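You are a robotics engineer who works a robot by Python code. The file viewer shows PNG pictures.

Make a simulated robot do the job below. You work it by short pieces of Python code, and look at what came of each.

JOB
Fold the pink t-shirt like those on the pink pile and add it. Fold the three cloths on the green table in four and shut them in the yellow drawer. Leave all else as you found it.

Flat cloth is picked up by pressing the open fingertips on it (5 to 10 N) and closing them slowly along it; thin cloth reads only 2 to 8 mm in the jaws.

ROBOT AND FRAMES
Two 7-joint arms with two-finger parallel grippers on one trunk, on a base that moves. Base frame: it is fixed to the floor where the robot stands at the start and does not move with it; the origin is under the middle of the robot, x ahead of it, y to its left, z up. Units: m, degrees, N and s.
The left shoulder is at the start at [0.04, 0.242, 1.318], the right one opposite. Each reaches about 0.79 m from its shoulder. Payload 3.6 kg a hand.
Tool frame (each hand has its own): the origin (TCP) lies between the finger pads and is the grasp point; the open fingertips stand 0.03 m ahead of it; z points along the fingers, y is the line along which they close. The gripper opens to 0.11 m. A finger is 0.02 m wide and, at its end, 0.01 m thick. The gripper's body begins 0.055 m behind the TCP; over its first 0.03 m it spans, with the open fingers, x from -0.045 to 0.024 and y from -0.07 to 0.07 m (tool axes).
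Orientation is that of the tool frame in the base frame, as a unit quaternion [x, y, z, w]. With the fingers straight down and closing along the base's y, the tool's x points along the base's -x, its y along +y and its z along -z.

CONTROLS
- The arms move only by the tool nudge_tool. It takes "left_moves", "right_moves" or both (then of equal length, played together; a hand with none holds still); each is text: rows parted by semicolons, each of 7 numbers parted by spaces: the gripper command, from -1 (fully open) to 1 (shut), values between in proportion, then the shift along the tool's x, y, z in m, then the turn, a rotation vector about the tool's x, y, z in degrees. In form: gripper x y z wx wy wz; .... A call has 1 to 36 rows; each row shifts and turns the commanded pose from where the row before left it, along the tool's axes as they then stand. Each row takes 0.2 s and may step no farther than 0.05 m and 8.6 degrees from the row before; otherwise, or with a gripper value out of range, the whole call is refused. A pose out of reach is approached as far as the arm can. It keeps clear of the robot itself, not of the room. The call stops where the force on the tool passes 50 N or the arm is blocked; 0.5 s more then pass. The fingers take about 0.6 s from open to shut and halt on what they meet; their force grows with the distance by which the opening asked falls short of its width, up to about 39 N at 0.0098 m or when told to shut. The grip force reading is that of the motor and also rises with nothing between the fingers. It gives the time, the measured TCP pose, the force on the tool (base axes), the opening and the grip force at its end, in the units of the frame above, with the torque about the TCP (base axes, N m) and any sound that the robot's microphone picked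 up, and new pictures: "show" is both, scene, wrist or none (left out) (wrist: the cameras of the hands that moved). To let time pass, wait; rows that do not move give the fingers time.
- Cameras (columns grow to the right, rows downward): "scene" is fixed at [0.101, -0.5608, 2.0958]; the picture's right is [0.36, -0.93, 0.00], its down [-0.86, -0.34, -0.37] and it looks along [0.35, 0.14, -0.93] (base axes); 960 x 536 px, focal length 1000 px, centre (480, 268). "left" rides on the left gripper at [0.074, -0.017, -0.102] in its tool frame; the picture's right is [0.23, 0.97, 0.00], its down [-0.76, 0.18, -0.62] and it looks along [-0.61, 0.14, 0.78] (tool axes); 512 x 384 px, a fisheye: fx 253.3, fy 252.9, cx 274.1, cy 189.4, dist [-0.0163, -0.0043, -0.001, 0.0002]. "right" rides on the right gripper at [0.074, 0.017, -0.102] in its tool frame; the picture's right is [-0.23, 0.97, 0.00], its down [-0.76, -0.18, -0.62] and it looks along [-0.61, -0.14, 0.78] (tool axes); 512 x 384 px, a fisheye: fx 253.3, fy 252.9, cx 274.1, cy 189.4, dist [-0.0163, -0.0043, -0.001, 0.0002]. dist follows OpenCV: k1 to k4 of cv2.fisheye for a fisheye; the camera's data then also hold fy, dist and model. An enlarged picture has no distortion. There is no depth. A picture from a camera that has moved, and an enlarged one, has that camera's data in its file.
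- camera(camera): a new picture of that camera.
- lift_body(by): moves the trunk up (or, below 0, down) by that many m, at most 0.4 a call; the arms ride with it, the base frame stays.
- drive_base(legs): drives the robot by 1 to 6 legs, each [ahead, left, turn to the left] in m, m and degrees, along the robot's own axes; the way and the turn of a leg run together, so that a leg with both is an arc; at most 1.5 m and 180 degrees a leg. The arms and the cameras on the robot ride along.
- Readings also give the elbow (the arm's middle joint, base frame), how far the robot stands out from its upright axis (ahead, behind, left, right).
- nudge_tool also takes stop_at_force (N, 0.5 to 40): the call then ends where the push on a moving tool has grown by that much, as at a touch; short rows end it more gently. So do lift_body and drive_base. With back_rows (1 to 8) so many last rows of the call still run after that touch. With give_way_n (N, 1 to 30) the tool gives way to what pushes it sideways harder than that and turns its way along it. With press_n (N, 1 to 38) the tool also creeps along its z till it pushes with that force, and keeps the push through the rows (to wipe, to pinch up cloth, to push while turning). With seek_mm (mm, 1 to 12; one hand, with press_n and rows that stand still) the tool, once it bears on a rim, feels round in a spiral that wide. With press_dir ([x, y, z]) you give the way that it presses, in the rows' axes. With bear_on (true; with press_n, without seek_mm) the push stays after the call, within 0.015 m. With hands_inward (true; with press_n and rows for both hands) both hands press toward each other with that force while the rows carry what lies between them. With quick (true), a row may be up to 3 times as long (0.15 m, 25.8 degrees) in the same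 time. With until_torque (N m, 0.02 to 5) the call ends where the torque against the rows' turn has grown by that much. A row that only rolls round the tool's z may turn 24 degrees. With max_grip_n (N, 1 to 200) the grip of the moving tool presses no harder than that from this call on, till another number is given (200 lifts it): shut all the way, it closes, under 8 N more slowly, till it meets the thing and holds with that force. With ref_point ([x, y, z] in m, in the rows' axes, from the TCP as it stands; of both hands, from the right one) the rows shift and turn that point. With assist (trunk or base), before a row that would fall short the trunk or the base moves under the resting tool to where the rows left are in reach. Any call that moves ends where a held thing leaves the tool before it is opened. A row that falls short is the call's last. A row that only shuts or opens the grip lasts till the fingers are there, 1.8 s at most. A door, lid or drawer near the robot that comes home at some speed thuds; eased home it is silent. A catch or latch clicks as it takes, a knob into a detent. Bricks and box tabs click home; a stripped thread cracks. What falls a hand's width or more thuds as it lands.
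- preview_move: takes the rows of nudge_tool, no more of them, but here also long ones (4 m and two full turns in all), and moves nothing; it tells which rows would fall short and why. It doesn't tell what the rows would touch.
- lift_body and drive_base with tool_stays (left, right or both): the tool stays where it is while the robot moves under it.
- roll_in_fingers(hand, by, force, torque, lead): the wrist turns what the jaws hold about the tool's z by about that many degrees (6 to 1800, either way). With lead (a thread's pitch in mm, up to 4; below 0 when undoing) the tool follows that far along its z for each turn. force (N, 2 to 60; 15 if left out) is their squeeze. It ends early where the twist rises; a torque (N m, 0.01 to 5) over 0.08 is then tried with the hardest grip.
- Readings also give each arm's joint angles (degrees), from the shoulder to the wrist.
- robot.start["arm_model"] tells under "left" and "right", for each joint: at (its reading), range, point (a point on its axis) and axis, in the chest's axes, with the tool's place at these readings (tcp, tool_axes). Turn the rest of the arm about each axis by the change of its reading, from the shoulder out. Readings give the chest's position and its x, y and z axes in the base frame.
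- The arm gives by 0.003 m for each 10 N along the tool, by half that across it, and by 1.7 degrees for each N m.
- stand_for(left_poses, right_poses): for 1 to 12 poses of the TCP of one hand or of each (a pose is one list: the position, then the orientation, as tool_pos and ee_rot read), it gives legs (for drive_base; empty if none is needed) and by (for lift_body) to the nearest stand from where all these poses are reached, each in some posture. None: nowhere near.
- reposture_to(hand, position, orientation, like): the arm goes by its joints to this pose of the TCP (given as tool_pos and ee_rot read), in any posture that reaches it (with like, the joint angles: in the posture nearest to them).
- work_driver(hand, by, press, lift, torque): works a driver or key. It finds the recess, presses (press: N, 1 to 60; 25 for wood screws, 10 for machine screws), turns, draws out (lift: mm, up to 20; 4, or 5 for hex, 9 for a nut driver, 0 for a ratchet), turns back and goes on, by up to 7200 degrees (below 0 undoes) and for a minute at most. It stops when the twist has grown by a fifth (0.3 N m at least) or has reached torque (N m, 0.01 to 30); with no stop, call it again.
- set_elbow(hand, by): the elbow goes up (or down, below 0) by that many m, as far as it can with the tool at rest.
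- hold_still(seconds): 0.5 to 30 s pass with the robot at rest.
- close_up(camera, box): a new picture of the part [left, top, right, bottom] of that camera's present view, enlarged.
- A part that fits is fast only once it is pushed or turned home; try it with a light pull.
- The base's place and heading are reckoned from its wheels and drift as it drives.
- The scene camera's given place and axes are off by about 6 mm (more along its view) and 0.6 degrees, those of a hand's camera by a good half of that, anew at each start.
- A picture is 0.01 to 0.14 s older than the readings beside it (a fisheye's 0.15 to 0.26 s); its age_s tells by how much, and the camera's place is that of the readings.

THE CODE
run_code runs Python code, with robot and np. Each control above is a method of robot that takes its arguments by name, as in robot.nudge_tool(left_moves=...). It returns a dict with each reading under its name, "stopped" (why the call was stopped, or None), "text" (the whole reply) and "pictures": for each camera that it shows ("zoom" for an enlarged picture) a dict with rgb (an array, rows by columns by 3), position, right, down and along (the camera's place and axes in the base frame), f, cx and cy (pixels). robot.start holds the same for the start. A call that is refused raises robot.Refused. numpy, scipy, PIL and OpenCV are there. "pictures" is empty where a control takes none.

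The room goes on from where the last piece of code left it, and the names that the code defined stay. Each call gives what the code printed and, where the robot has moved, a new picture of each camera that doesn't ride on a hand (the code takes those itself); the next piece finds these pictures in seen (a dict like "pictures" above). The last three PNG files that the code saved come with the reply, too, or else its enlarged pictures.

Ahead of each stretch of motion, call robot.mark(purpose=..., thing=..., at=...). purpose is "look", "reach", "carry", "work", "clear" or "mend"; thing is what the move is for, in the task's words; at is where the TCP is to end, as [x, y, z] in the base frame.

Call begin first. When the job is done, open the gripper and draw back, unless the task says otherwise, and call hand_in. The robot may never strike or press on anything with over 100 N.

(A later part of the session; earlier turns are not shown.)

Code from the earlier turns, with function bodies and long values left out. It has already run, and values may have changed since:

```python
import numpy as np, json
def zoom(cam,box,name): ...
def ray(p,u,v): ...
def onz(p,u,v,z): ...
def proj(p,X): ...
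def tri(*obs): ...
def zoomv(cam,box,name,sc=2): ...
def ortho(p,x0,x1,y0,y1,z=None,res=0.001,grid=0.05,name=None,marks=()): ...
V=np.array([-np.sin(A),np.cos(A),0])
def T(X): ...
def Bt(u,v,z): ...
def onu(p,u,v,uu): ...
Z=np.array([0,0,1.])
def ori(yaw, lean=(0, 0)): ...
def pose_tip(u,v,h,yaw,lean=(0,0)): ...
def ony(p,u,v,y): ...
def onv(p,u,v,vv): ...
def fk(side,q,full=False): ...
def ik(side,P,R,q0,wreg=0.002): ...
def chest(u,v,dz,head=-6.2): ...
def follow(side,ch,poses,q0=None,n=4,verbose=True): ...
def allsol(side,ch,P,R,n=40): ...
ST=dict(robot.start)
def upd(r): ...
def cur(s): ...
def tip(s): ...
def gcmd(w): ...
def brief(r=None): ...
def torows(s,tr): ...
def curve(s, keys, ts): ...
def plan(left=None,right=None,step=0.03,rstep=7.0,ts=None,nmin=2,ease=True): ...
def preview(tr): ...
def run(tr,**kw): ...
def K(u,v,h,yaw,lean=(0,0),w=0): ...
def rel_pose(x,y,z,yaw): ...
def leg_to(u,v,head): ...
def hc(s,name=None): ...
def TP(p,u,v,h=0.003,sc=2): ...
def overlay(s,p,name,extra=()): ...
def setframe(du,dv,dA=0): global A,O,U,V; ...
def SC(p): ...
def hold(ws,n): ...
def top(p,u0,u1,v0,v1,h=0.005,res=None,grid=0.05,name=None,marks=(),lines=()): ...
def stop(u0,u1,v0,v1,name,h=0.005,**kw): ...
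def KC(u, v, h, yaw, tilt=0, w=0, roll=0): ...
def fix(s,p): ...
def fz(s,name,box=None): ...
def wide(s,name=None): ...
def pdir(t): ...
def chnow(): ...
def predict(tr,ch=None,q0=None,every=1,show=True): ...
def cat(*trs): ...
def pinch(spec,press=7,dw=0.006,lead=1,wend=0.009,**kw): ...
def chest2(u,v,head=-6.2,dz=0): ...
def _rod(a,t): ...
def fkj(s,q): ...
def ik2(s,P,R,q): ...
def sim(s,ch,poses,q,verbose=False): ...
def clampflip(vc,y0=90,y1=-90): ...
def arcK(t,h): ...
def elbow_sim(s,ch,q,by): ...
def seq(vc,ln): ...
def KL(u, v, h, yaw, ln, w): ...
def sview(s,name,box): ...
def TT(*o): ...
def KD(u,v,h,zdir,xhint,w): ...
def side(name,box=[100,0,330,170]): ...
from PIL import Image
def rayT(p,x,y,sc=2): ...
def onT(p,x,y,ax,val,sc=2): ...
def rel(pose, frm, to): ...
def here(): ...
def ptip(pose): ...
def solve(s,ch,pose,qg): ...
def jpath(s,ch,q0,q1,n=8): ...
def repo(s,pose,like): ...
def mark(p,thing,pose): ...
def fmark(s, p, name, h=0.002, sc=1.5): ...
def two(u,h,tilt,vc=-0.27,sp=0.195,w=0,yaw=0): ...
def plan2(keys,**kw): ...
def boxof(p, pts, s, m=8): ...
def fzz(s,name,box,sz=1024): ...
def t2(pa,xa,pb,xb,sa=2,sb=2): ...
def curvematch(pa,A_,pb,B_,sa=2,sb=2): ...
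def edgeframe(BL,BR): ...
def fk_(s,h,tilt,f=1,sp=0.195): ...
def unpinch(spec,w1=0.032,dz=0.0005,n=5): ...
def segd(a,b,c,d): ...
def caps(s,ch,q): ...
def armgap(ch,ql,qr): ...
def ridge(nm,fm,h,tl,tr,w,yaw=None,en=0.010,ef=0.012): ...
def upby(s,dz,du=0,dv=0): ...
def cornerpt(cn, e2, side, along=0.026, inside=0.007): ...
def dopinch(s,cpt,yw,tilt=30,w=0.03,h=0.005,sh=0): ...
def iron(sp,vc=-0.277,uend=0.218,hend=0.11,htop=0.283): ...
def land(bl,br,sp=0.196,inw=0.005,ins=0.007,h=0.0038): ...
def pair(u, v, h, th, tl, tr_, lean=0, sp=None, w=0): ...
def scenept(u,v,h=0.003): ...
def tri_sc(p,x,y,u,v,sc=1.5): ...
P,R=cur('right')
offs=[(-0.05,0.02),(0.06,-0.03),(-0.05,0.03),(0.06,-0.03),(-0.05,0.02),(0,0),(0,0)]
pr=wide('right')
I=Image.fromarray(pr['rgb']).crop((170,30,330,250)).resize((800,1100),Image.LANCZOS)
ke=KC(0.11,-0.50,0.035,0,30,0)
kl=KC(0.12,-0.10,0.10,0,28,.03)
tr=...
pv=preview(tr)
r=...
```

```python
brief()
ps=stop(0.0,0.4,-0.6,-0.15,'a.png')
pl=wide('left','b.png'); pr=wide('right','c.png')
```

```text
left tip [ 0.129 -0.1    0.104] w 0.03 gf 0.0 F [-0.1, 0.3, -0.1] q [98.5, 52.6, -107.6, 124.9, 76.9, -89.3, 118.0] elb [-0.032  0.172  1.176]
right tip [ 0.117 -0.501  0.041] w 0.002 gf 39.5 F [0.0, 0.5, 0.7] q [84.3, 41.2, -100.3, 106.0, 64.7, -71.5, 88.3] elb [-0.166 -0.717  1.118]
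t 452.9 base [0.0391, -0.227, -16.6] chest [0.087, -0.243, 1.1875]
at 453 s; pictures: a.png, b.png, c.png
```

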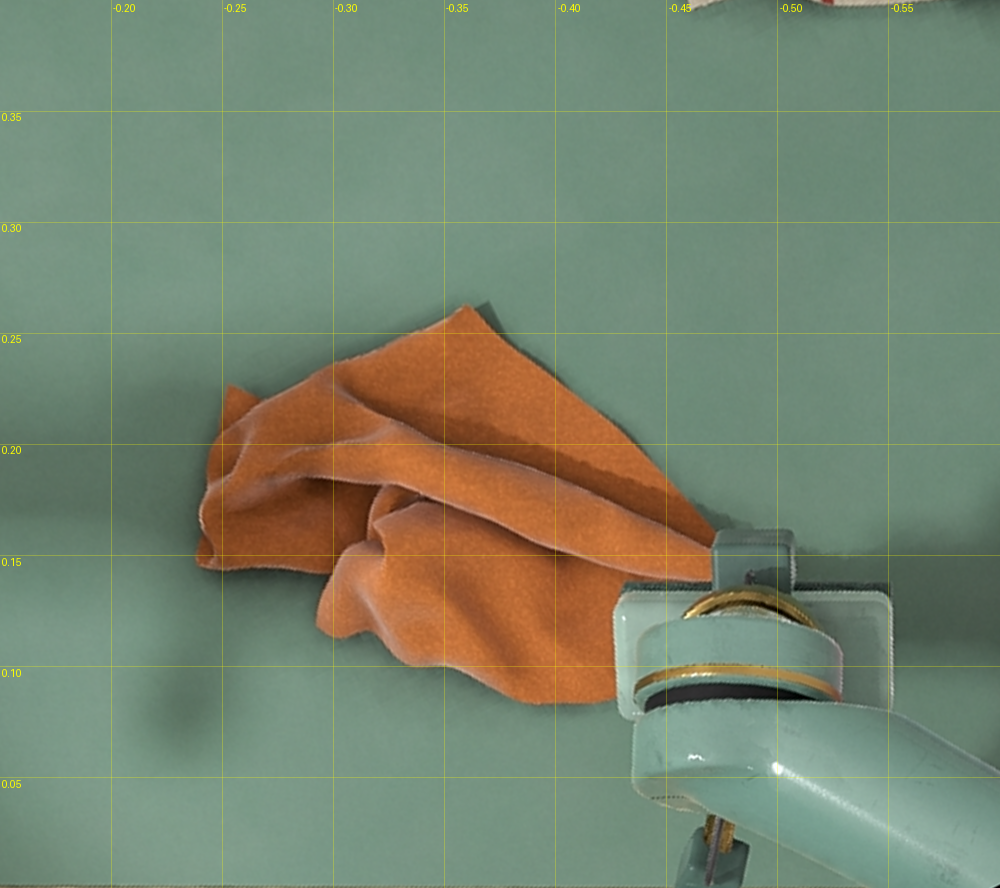

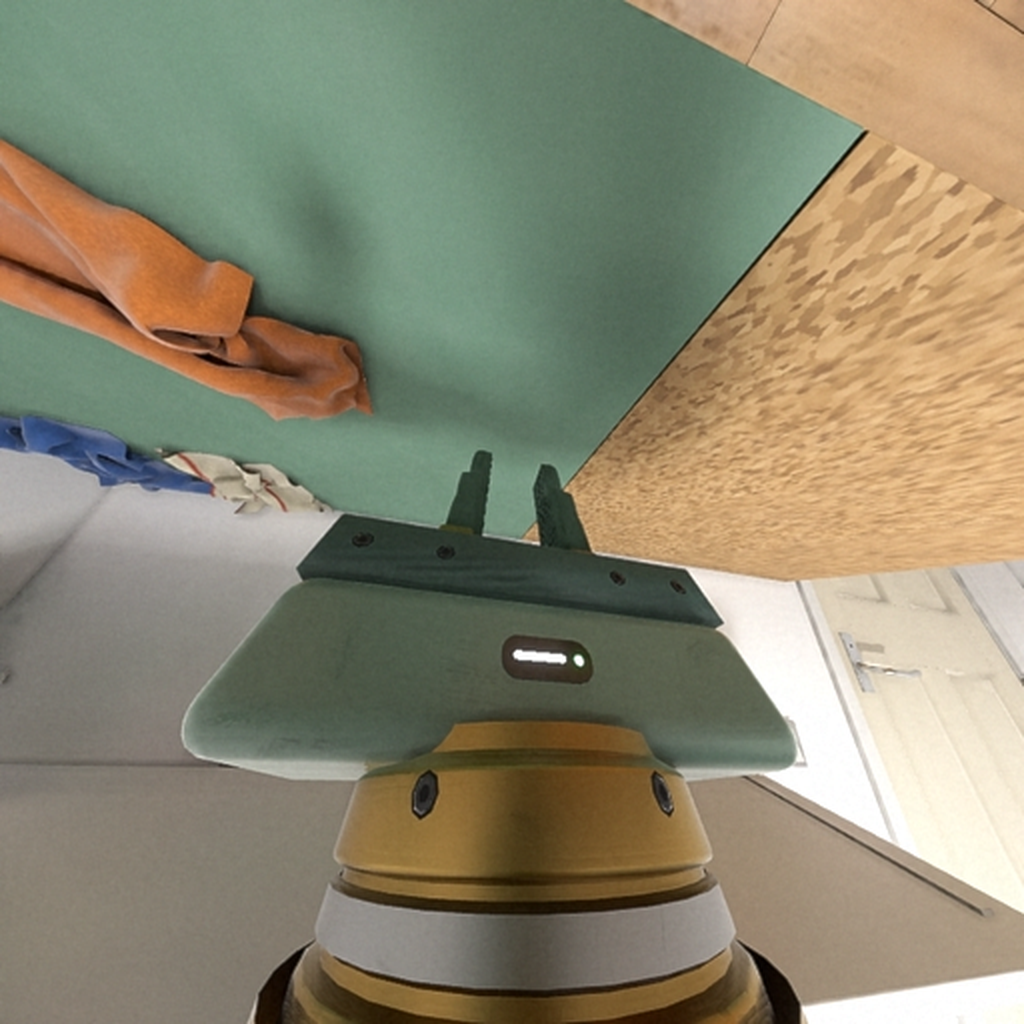

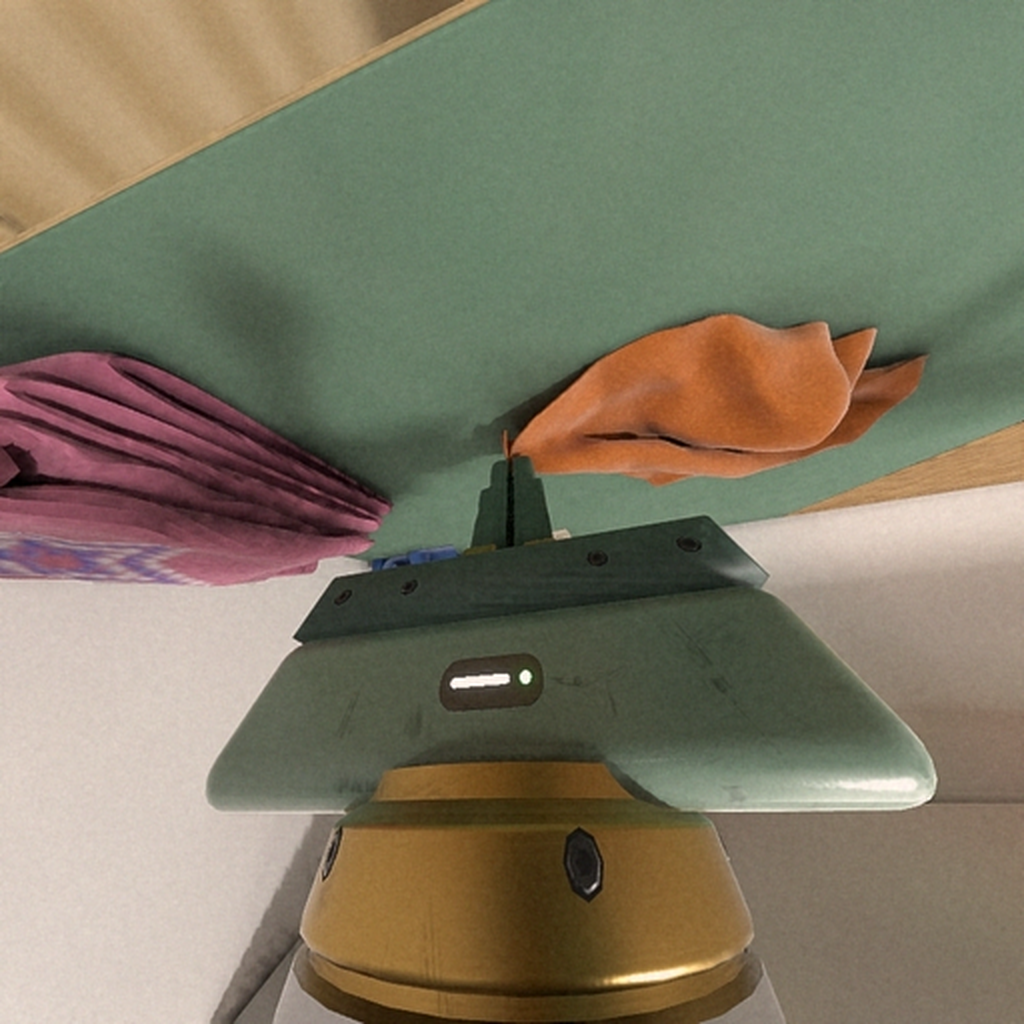

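```python
bx=boxof(pl,[(60,220),(400,220),(60,440),(400,440)],'left');print(bx)
zl=fzz('left','b.png',bx)
bx2=boxof(pr,[(700,280),(950,280),(700,500),(950,500)],'right');print(bx2)
zr=fzz('right','c.png',bx2)
ps=stop(0.07,0.28,-0.42,-0.21,'a.png',grid=0.02)
```

```text
[0, 0, 199, 156]
[406, 8, 512, 190]
at 453 s; pictures: b.png, c.png, a.png
```

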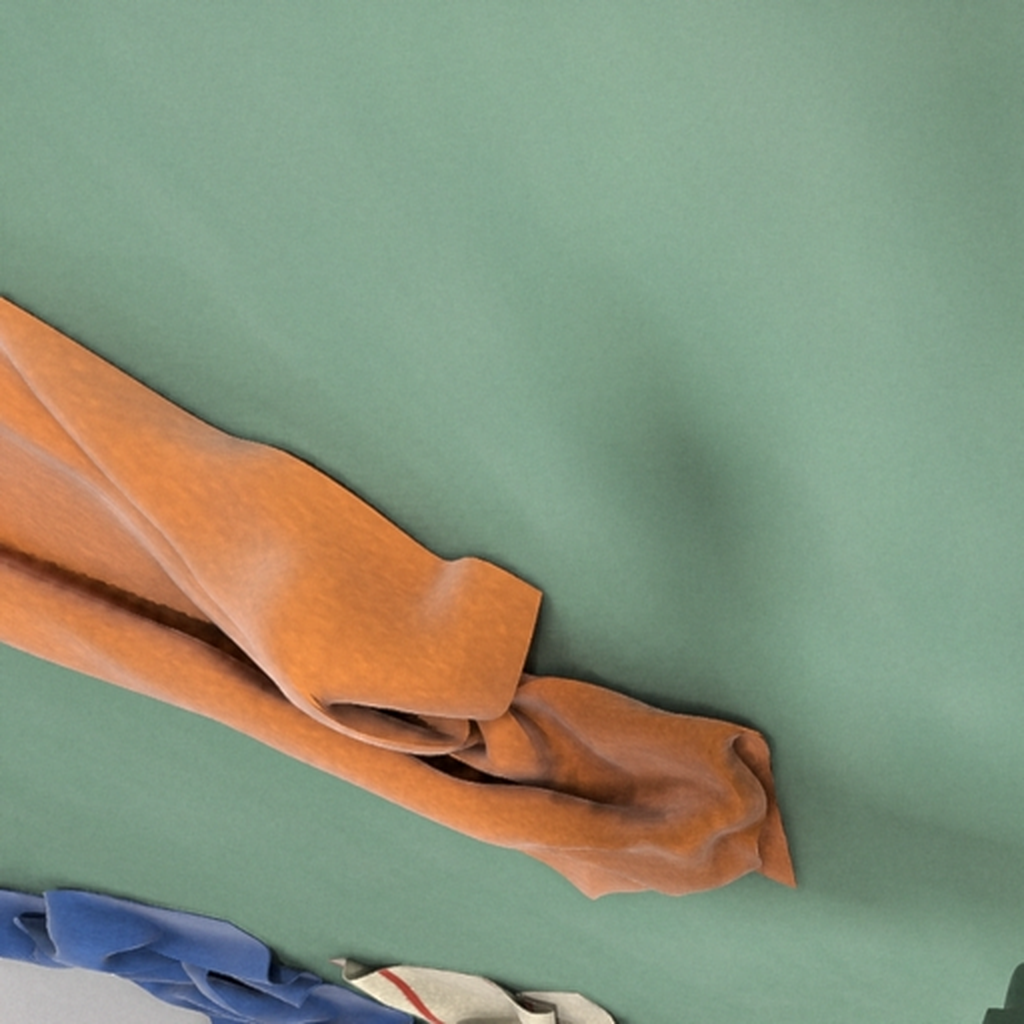

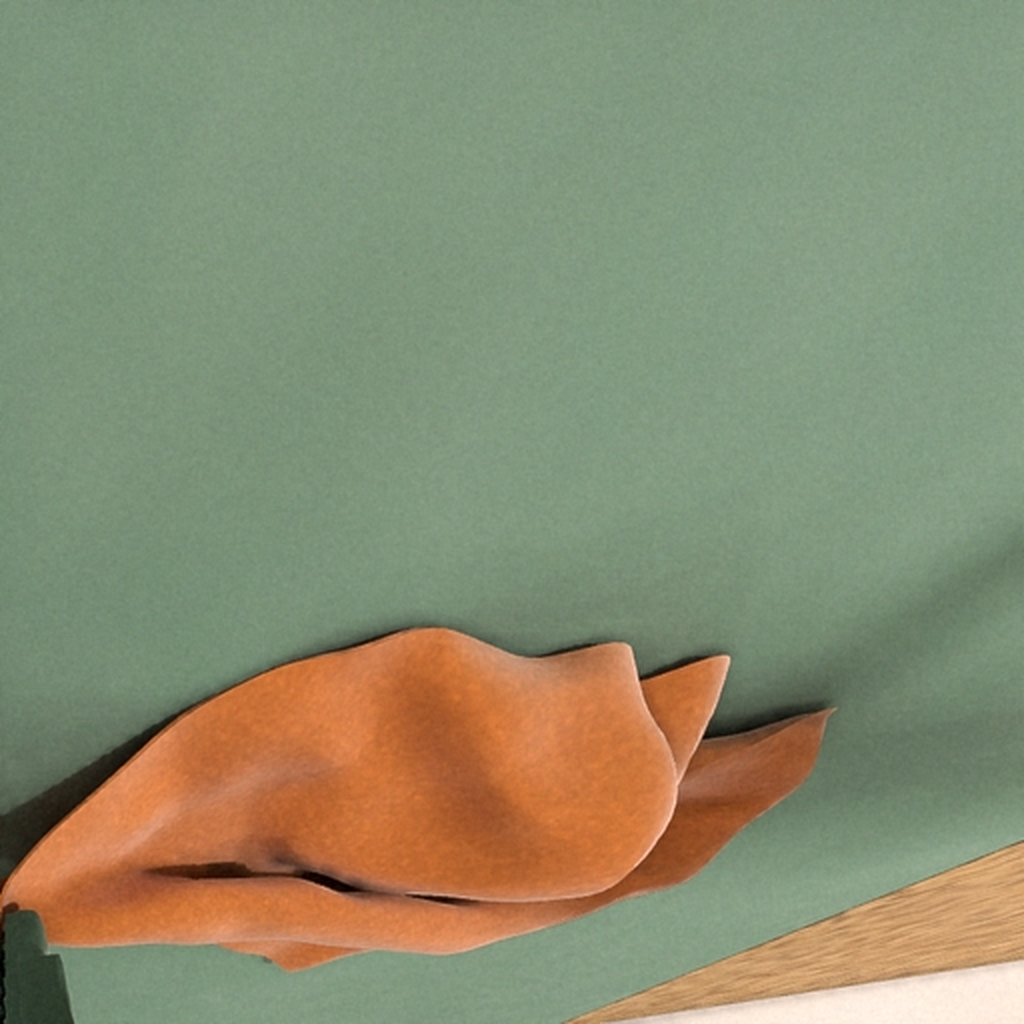

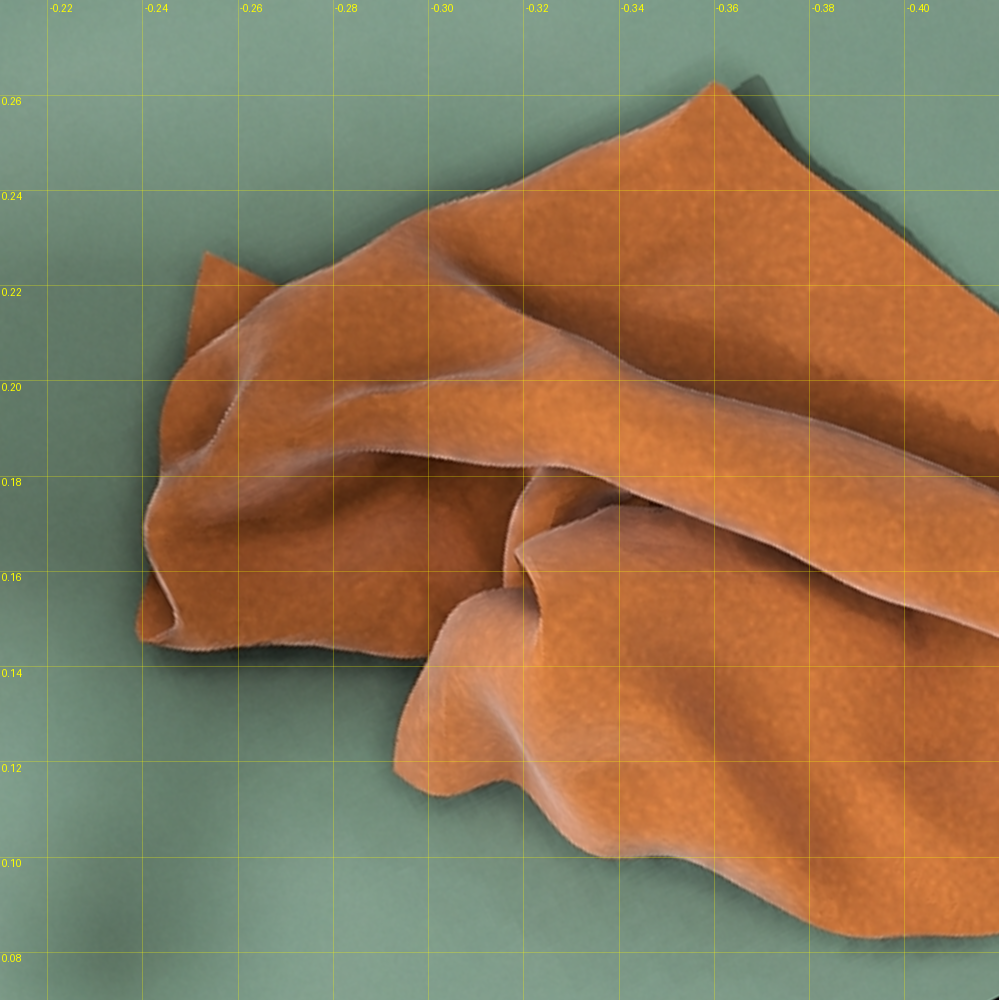

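```python
print('corner',t2(zl,(541,594),zr,(631,646)))
print('corner sc',tri_sc(zl,541,594,0.118,-0.2925,sc=2),tri_sc(zr,631,646,0.118,-0.2925,sc=2))
print('dip',tri_sc(zl,450,560,0.116,-0.318,sc=2),tri_sc(zr,535,657,0.116,-0.318,sc=2))
print('bulge',tri_sc(zl,275,447,0.083,-0.39,sc=2),tri_sc(zr,435,628,0.083,-0.39,sc=2))
print('side',tri_sc(zl,503,717,0.152,-0.305,sc=2))
print('farcorner',tri_sc(zl,796,886,0.227,-0.253,sc=2),tri_sc(zl,594,898,0.263,-0.36,sc=2))
```

```text
corner ([np.float64(0.124), np.float64(-0.3), np.float64(-0.015)], [0.0075, 0.0075])
corner sc ([np.float64(0.121), np.float64(-0.291), np.float64(-0.001)], [0.0018, 0.0018]) ([np.float64(0.128), np.float64(-0.285), np.float64(-0.031)], [0.0004, 0.0004])
dip ([np.float64(0.12), np.float64(-0.316), np.float64(-0.003)], [0.002, 0.002]) ([np.float64(0.128), np.float64(-0.31), np.float64(-0.036)], [0.0002, 0.0002])
bulge ([np.float64(0.109), np.float64(-0.381), np.float64(-0.037)], [0.014, 0.014]) ([np.float64(0.08), np.float64(-0.388), np.float64(0.005)], [0.0036, 0.0036])
side ([np.float64(0.147), np.float64(-0.308), np.float64(0.025)], [0.0023, 0.0023])
farcorner ([np.float64(0.23), np.float64(-0.25), np.float64(0.0)], [0.0025, 0.0025]) ([np.float64(0.263), np.float64(-0.359), np.float64(0.01)], [0.0027, 0.0027])
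at 453 s; pictures: none, as the robot has not moved
```

```python
cptL=np.array([0.118,-0.320]);ywL=-20
k=KC(*cptL,0.03,ywL,30,0.03)
mark('reach','orange cloth, second corner',KC(*cptL,0.005,ywL,30,0.03))
tr=plan(left=[KC(0.118,-0.25,0.07,-12,30,0.03),k],ts=[0,.62,1])
predict(tr)
r=run(tr);brief(r)
p=fz('left','b.png');fmark('left',p,'b.png')
pr=wide('right','c.png')
```

```text
left end q [  88.   16. -106.   98.   68.  -81.  110.] maxerr [0. 0.] elbow v min -0.011 z 1.12..1.18 u max 0.03 end elbow [ 0.024 -0.011  1.119] wrist end [ 0.023 -0.285  1.027] z max 1.10
left tip [ 0.126 -0.323  0.036] w 0.03 gf 0.0 F [-0.2, 0.2, -0.1] q [86.7, 16.7, -105.3, 98.3, 67.4, -81.1, 109.8] elb [ 0.022 -0.009  1.116]
right tip [ 0.117 -0.501  0.041] w 0.002 gf 39.2 F [-0.2, 0.6, 0.3] q [84.2, 41.0, -100.3, 105.7, 64.6, -71.3, 88.2] elb [-0.166 -0.716  1.119]
t 455.2 base [0.0391, -0.2269, -16.6] chest [0.0867, -0.2428, 1.1886]
at 455 s; pictures: scene, b.png, c.png
```

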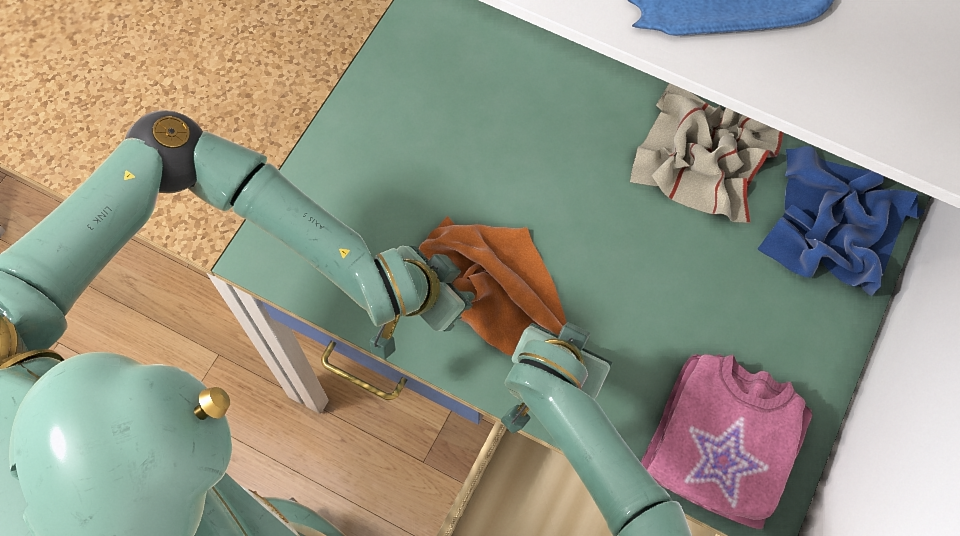

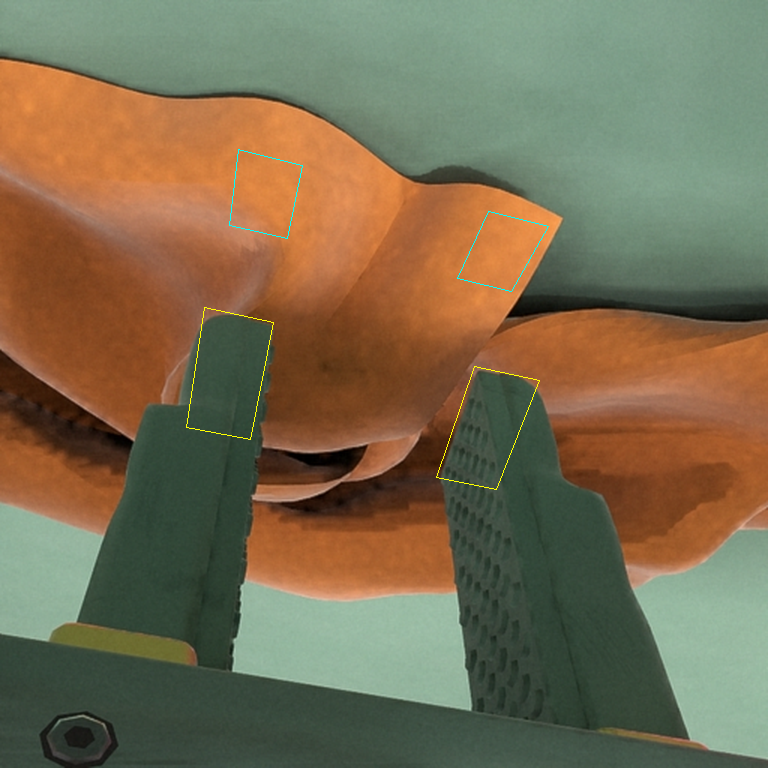

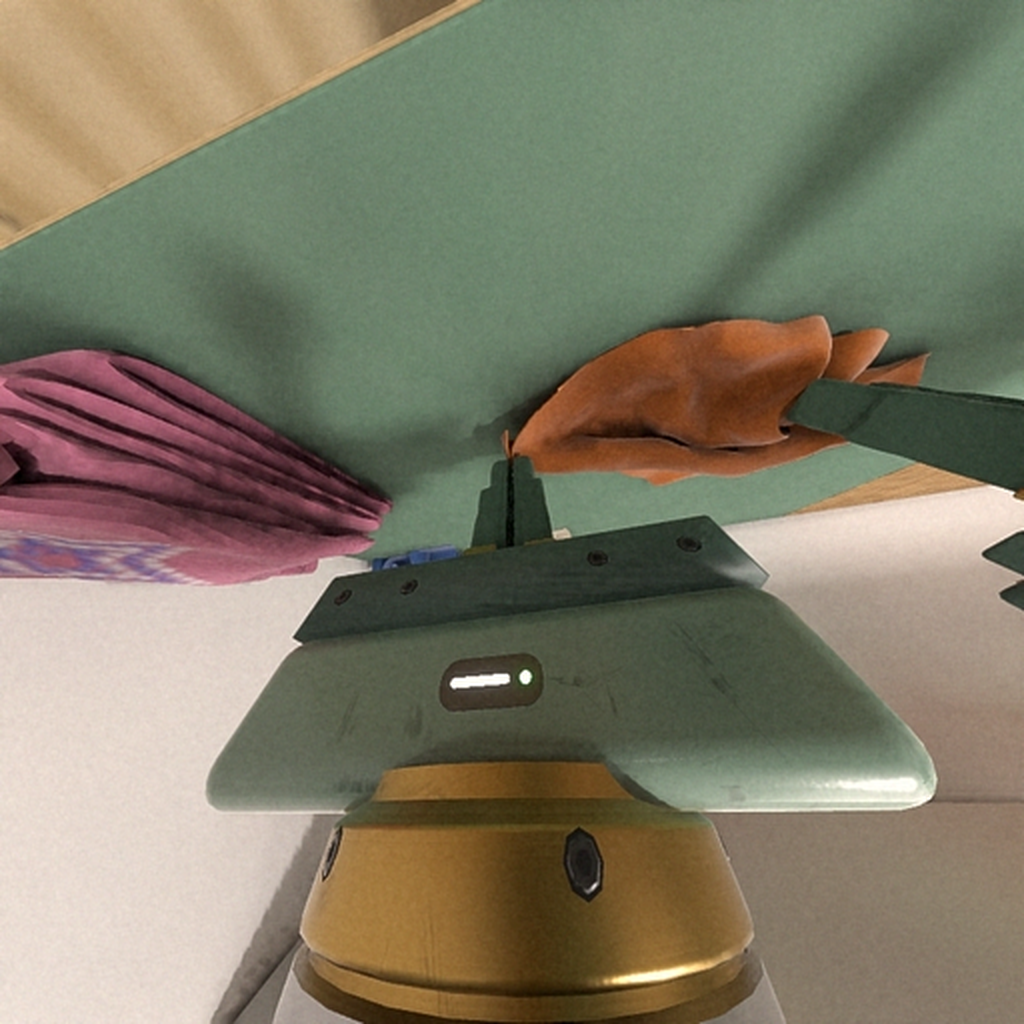

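```python
cptL=np.array([0.114,-0.322]);ywL=-17
nn=np.array([np.cos(np.radians(ywL)),np.sin(np.radians(ywL))])
r=run(plan(left=[KC(*(cptL-0.008*nn),0.022,ywL,30,0.03),KC(*(cptL-0.003*nn),0.009,ywL,30,0.03)],nmin=3,ease=False));brief(r)
p=fz('left','b.png');fmark('left',p,'b.png')
```

```text
left tip [ 0.12  -0.324  0.014] w 0.03 gf 0.1 F [-0.4, 0.1, -0.1] q [84.9, 14.6, -107.4, 96.6, 65.3, -82.1, 114.9] elb [ 0.02  -0.02   1.105]
right tip [ 0.117 -0.501  0.041] w 0.002 gf 39.1 F [-0.2, 0.6, 0.6] q [84.3, 41.1, -100.3, 105.9, 64.7, -71.5, 88.2] elb [-0.166 -0.717  1.118]
t 456.3 base [0.0391, -0.227, -16.6] chest [0.087, -0.2431, 1.1878]
at 456 s; pictures: scene, b.png
```

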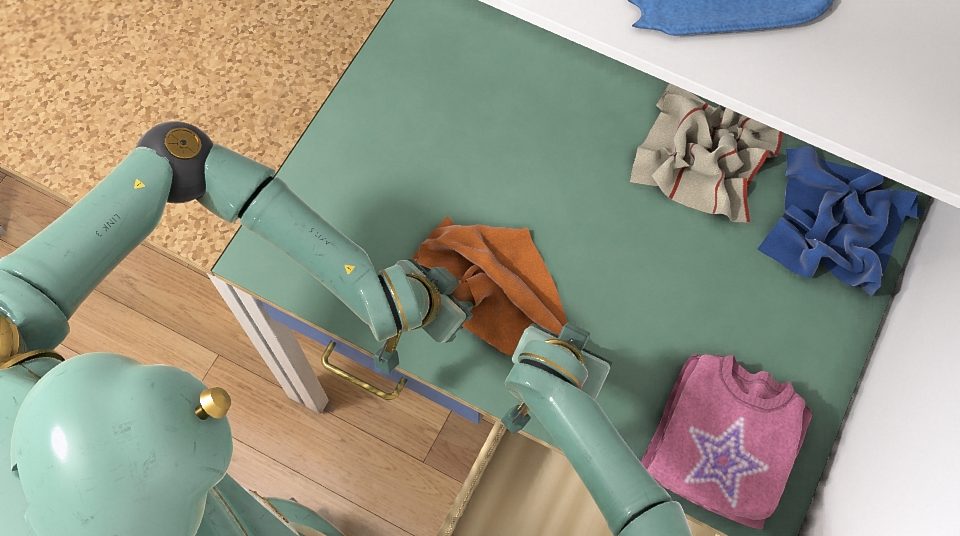

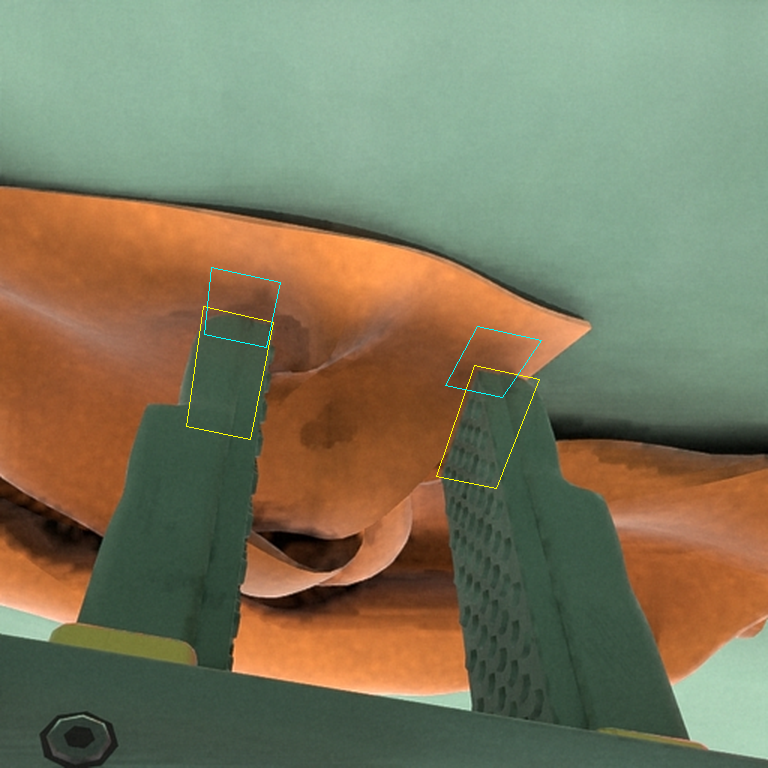

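```python
c=cptL-0.004*nn
r=run(plan(left=[KC(*c,0.005,ywL,30,0.03)],nmin=1,ease=False))
r=run(hold({'left':0.03},2),press_n=7,press_dir=pdir(30));print('pressed',tip('left'),ST['left_ft_force'])
r=pinch({'left':0},press=7,press_dir=pdir(30));brief(r)
p=fz('left','b.png')
```

```text
pressed [ 0.119 -0.324  0.007] [-0.6, -0.4, 6.2]
left tip [ 0.119 -0.323  0.011] w 0.0022 gf 38.6 F [1.5, 0.4, 7.4] q [84.3, 14.8, -107.1, 96.5, 64.8, -81.9, 114.7] elb [ 0.019 -0.019  1.102]
right tip [ 0.117 -0.501  0.042] w 0.002 gf 39.0 F [0.1, 0.6, 0.5] q [84.3, 41.1, -100.3, 105.9, 64.7, -71.4, 88.2] elb [-0.166 -0.717  1.118]
t 464.8 base [0.0391, -0.2269, -16.6] chest [0.0862, -0.2428, 1.1879]
at 465 s; pictures: scene, b.png
```

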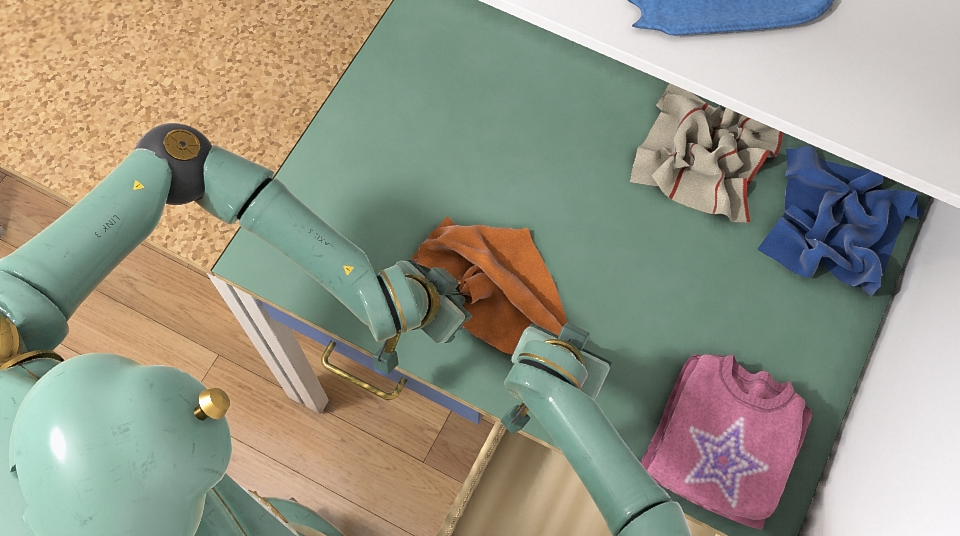

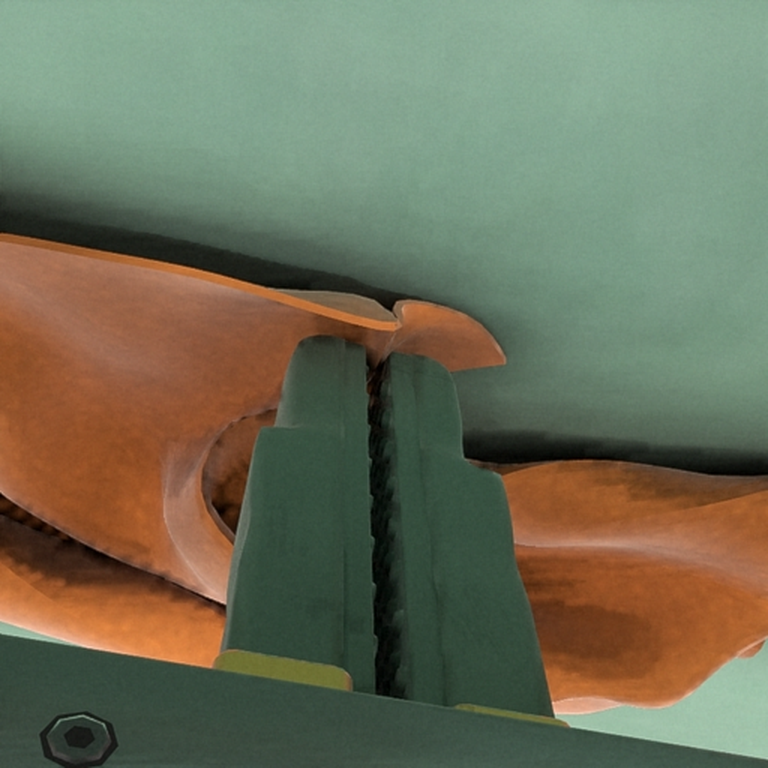

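```python
sp=0.19
keys=[two(0.10,0.07,30,-0.39,0.18,0,-5),two(0.06,0.19,28,-0.33,0.186),two(0.02,0.298,27,-0.278,0.194)]
mark('work','orange cloth, hang it open by two corners',keys[-1][0])
tr=plan2(keys,ts=[0,.22,.62,1],step=0.025)
predict(tr)
r=run(tr);brief(r)
pl=wide('left','b.png');pr=wide('right','c.png')
```

```text
left end q [ 129.   37.  -96.  133.  127. -110.  141.] maxerr [0. 0.] elbow v min -0.018 z 1.11..1.32 u max 0.03 end elbow [-0.027  0.104  1.32 ] wrist end [-0.071 -0.181  1.3  ] z max 1.30
right end q [ 122.   28.  -91.  122.  118. -102.  116.] maxerr [0. 0.] elbow v min -0.715 z 1.12..1.30 u max -0.13 end elbow [-0.134 -0.657  1.301] wrist end [-0.071 -0.375  1.3  ] z max 1.30
left tip [ 0.03  -0.182  0.301] w 0.0022 gf 39.4 F [-0.1, 0.1, -0.5] q [128.5, 37.1, -95.2, 133.2, 126.1, -110.0, 140.8] elb [-0.025  0.105  1.318]
right tip [ 0.029 -0.376  0.303] w 0.002 gf 39.2 F [0.1, 0.6, 0.6] q [122.1, 28.0, -91.1, 122.1, 117.8, -101.8, 116.7] elb [-0.135 -0.658  1.302]
t 468.3 base [0.0391, -0.227, -16.6] chest [0.0866, -0.243, 1.189]
at 469 s; pictures: scene, b.png, c.png
```

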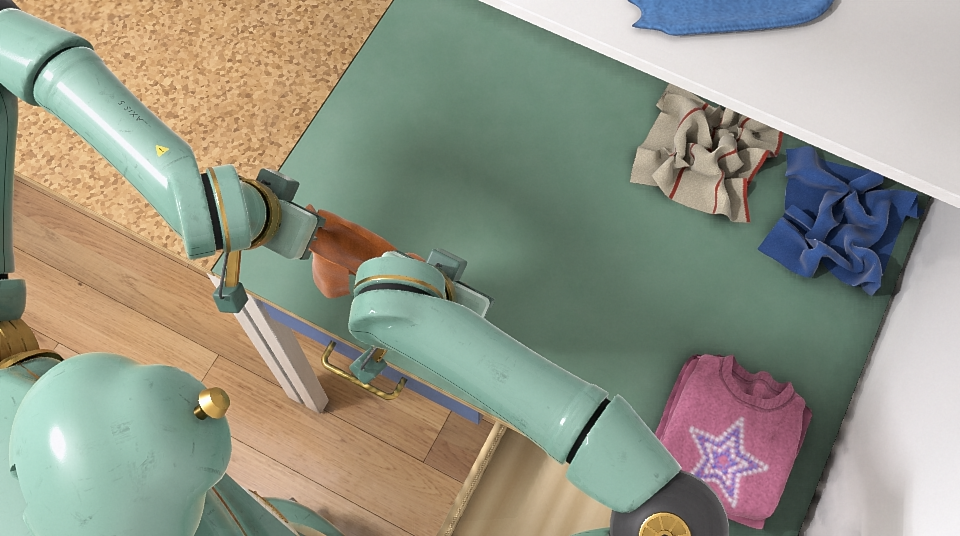

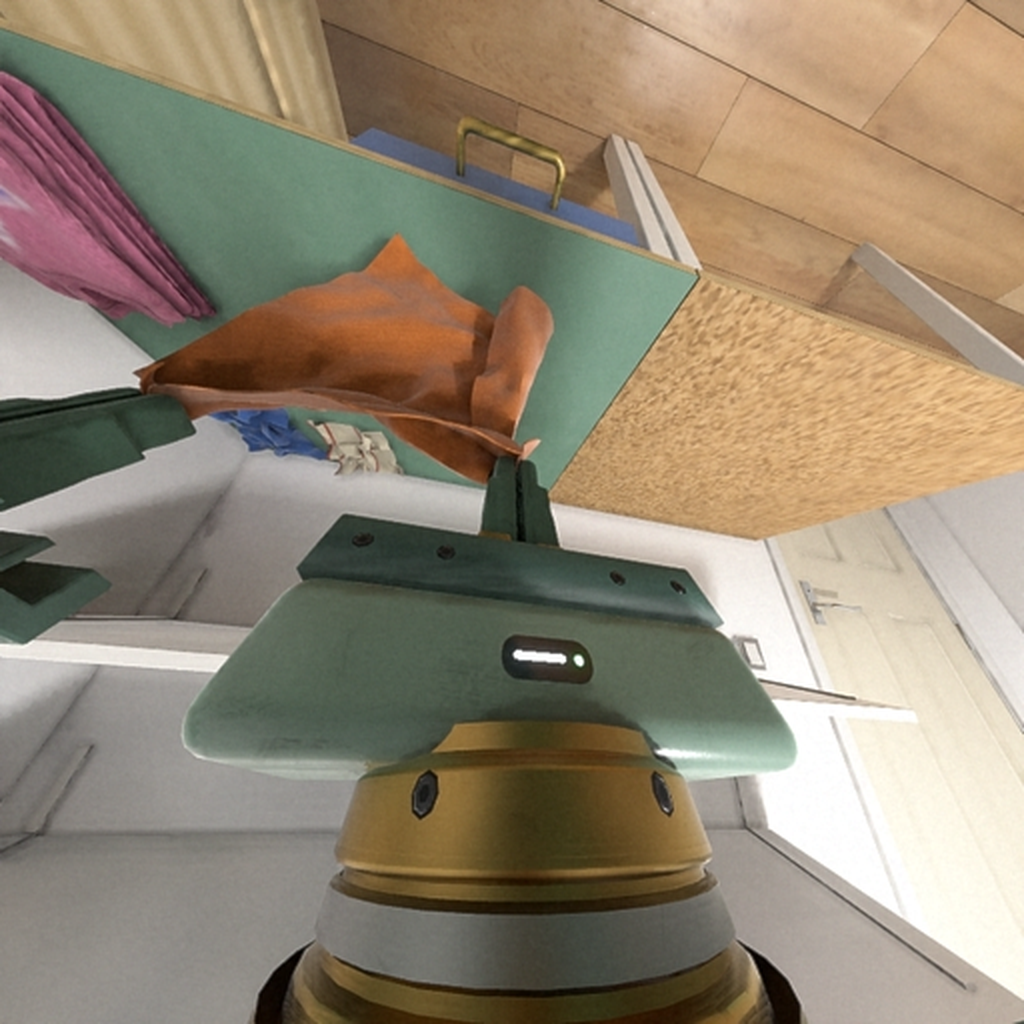

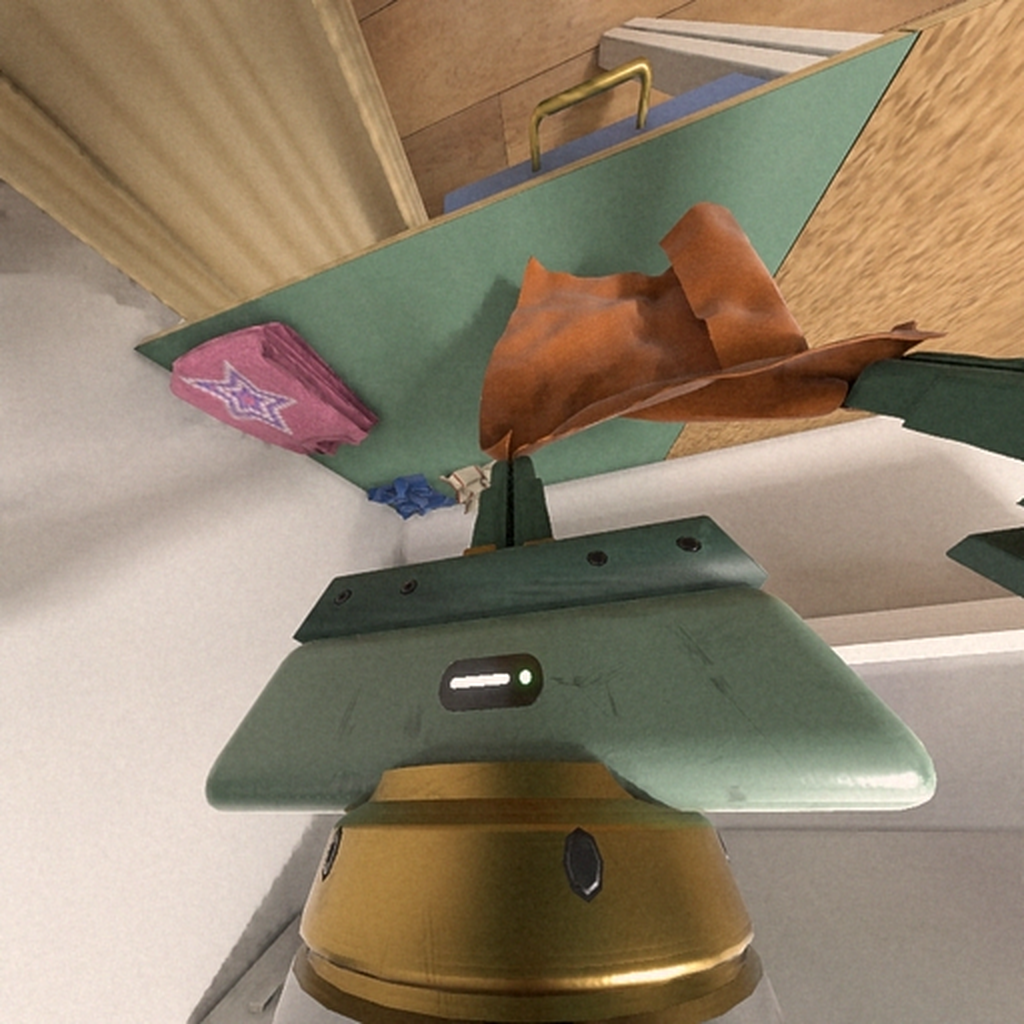

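```python
bx=boxof(pr,[(620,190),(840,190),(620,400),(840,400)],'right',m=0);print(bx)
zr=fzz('right','c.png',bx)
bx=boxof(pl,[(420,260),(580,260),(420,460),(580,460)],'left',m=0);print(bx)
zl=fzz('left','b.png',bx)
ps=SC(robot.close_up(camera='scene',box=[280,180,420,320])['pictures']['zoom']);Image.fromarray(ps['rgb']).save('a.png')
```

```text
[349, 0, 501, 112]
[182, 0, 343, 139]
at 472 s; pictures: c.png, b.png, a.png
```

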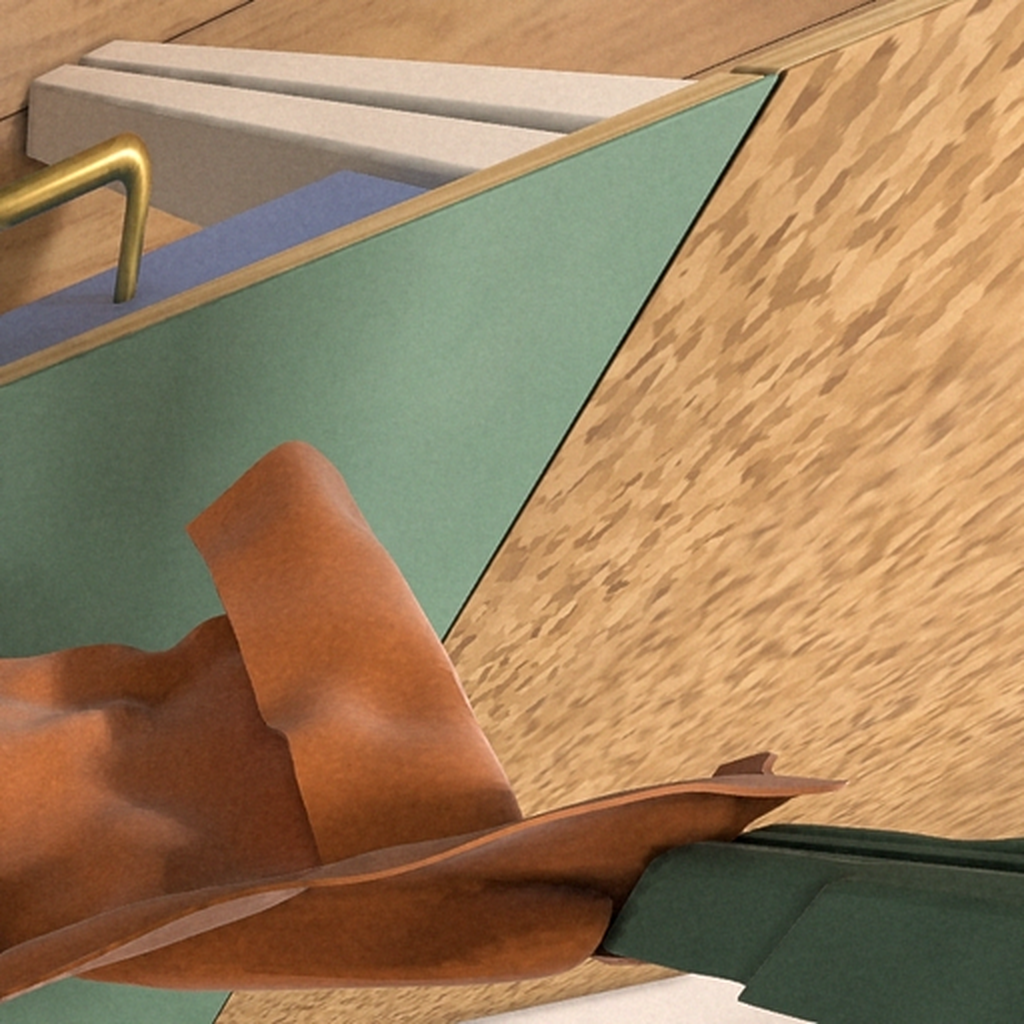

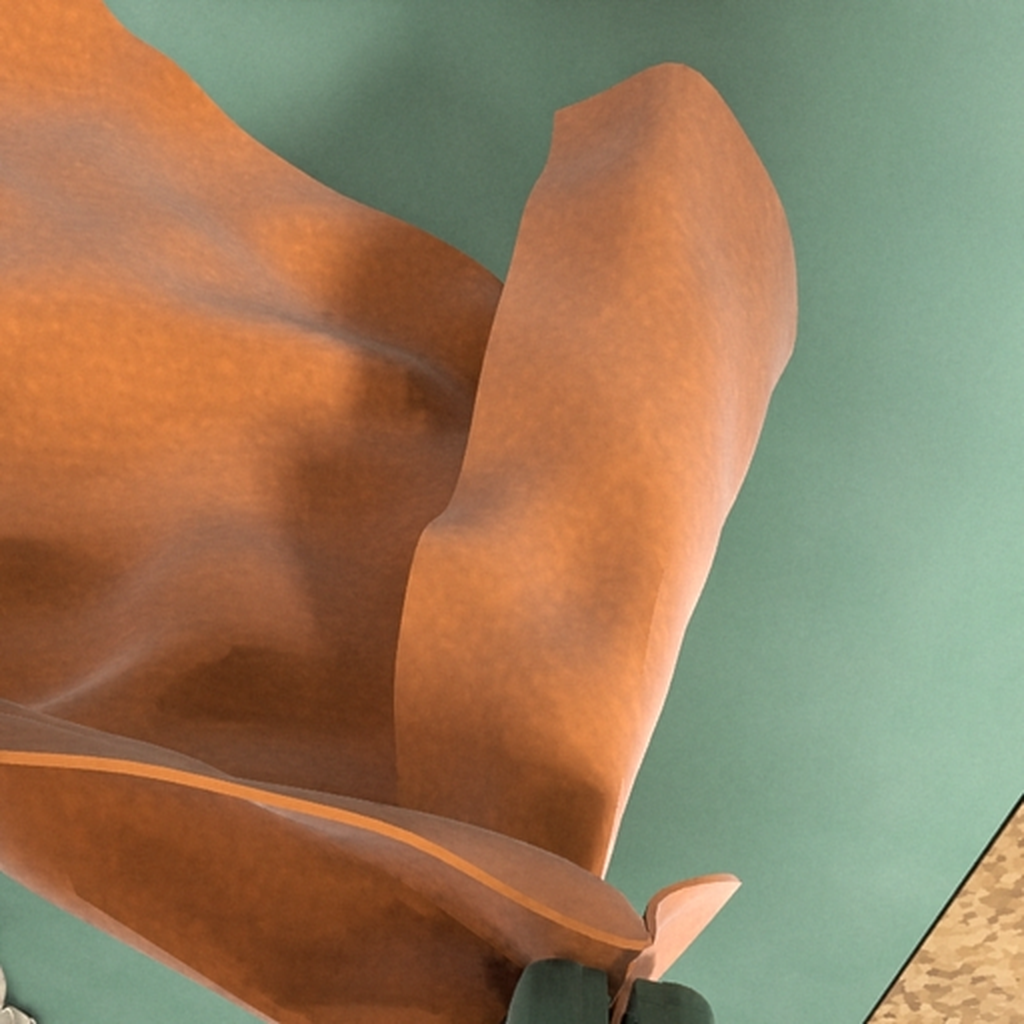

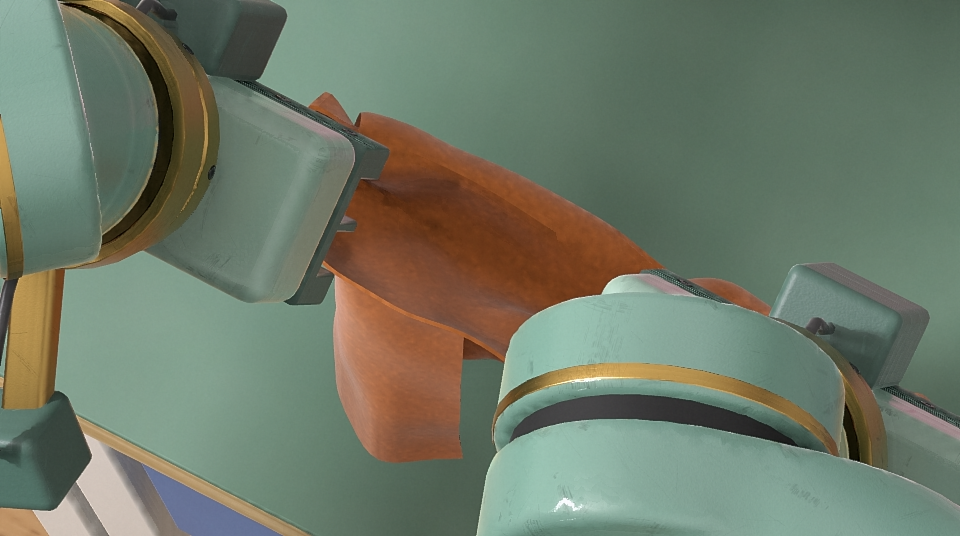

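```python
print('BL',t2(zl,(555,112),zr,(188,525)),t2(zl,(555,112),ps,(462,458),sb=1))
print('BR',t2(pl,(398,234),pr,(531,256)))
print('mid hem',t2(zl,(428,528),zr,(272,727)))
print('curl bottom',t2(zl,(672,63),zr,(295,442)))
pl=wide('left','b.png');pr=wide('right','c.png')
print('BR',t2(pl,(398,234),pr,(531,256)))
```

```text
BL ([np.float64(0.022), np.float64(-0.213), np.float64(0.095)], [0.0044, 0.0044]) ([np.float64(0.029), np.float64(-0.214), np.float64(0.091)], [0.0004, 0.0004])
BR ([np.float64(0.029), np.float64(-0.327), np.float64(0.047)], [0.0027, 0.0027])
mid hem ([np.float64(0.037), np.float64(-0.22), np.float64(0.198)], [0.0051, 0.0051])
curl bottom ([np.float64(0.004), np.float64(-0.194), np.float64(0.112)], [0.004, 0.004])
BR ([np.float64(0.029), np.float64(-0.327), np.float64(0.047)], [0.0026, 0.0026])
at 472 s; pictures: b.png, c.png
```

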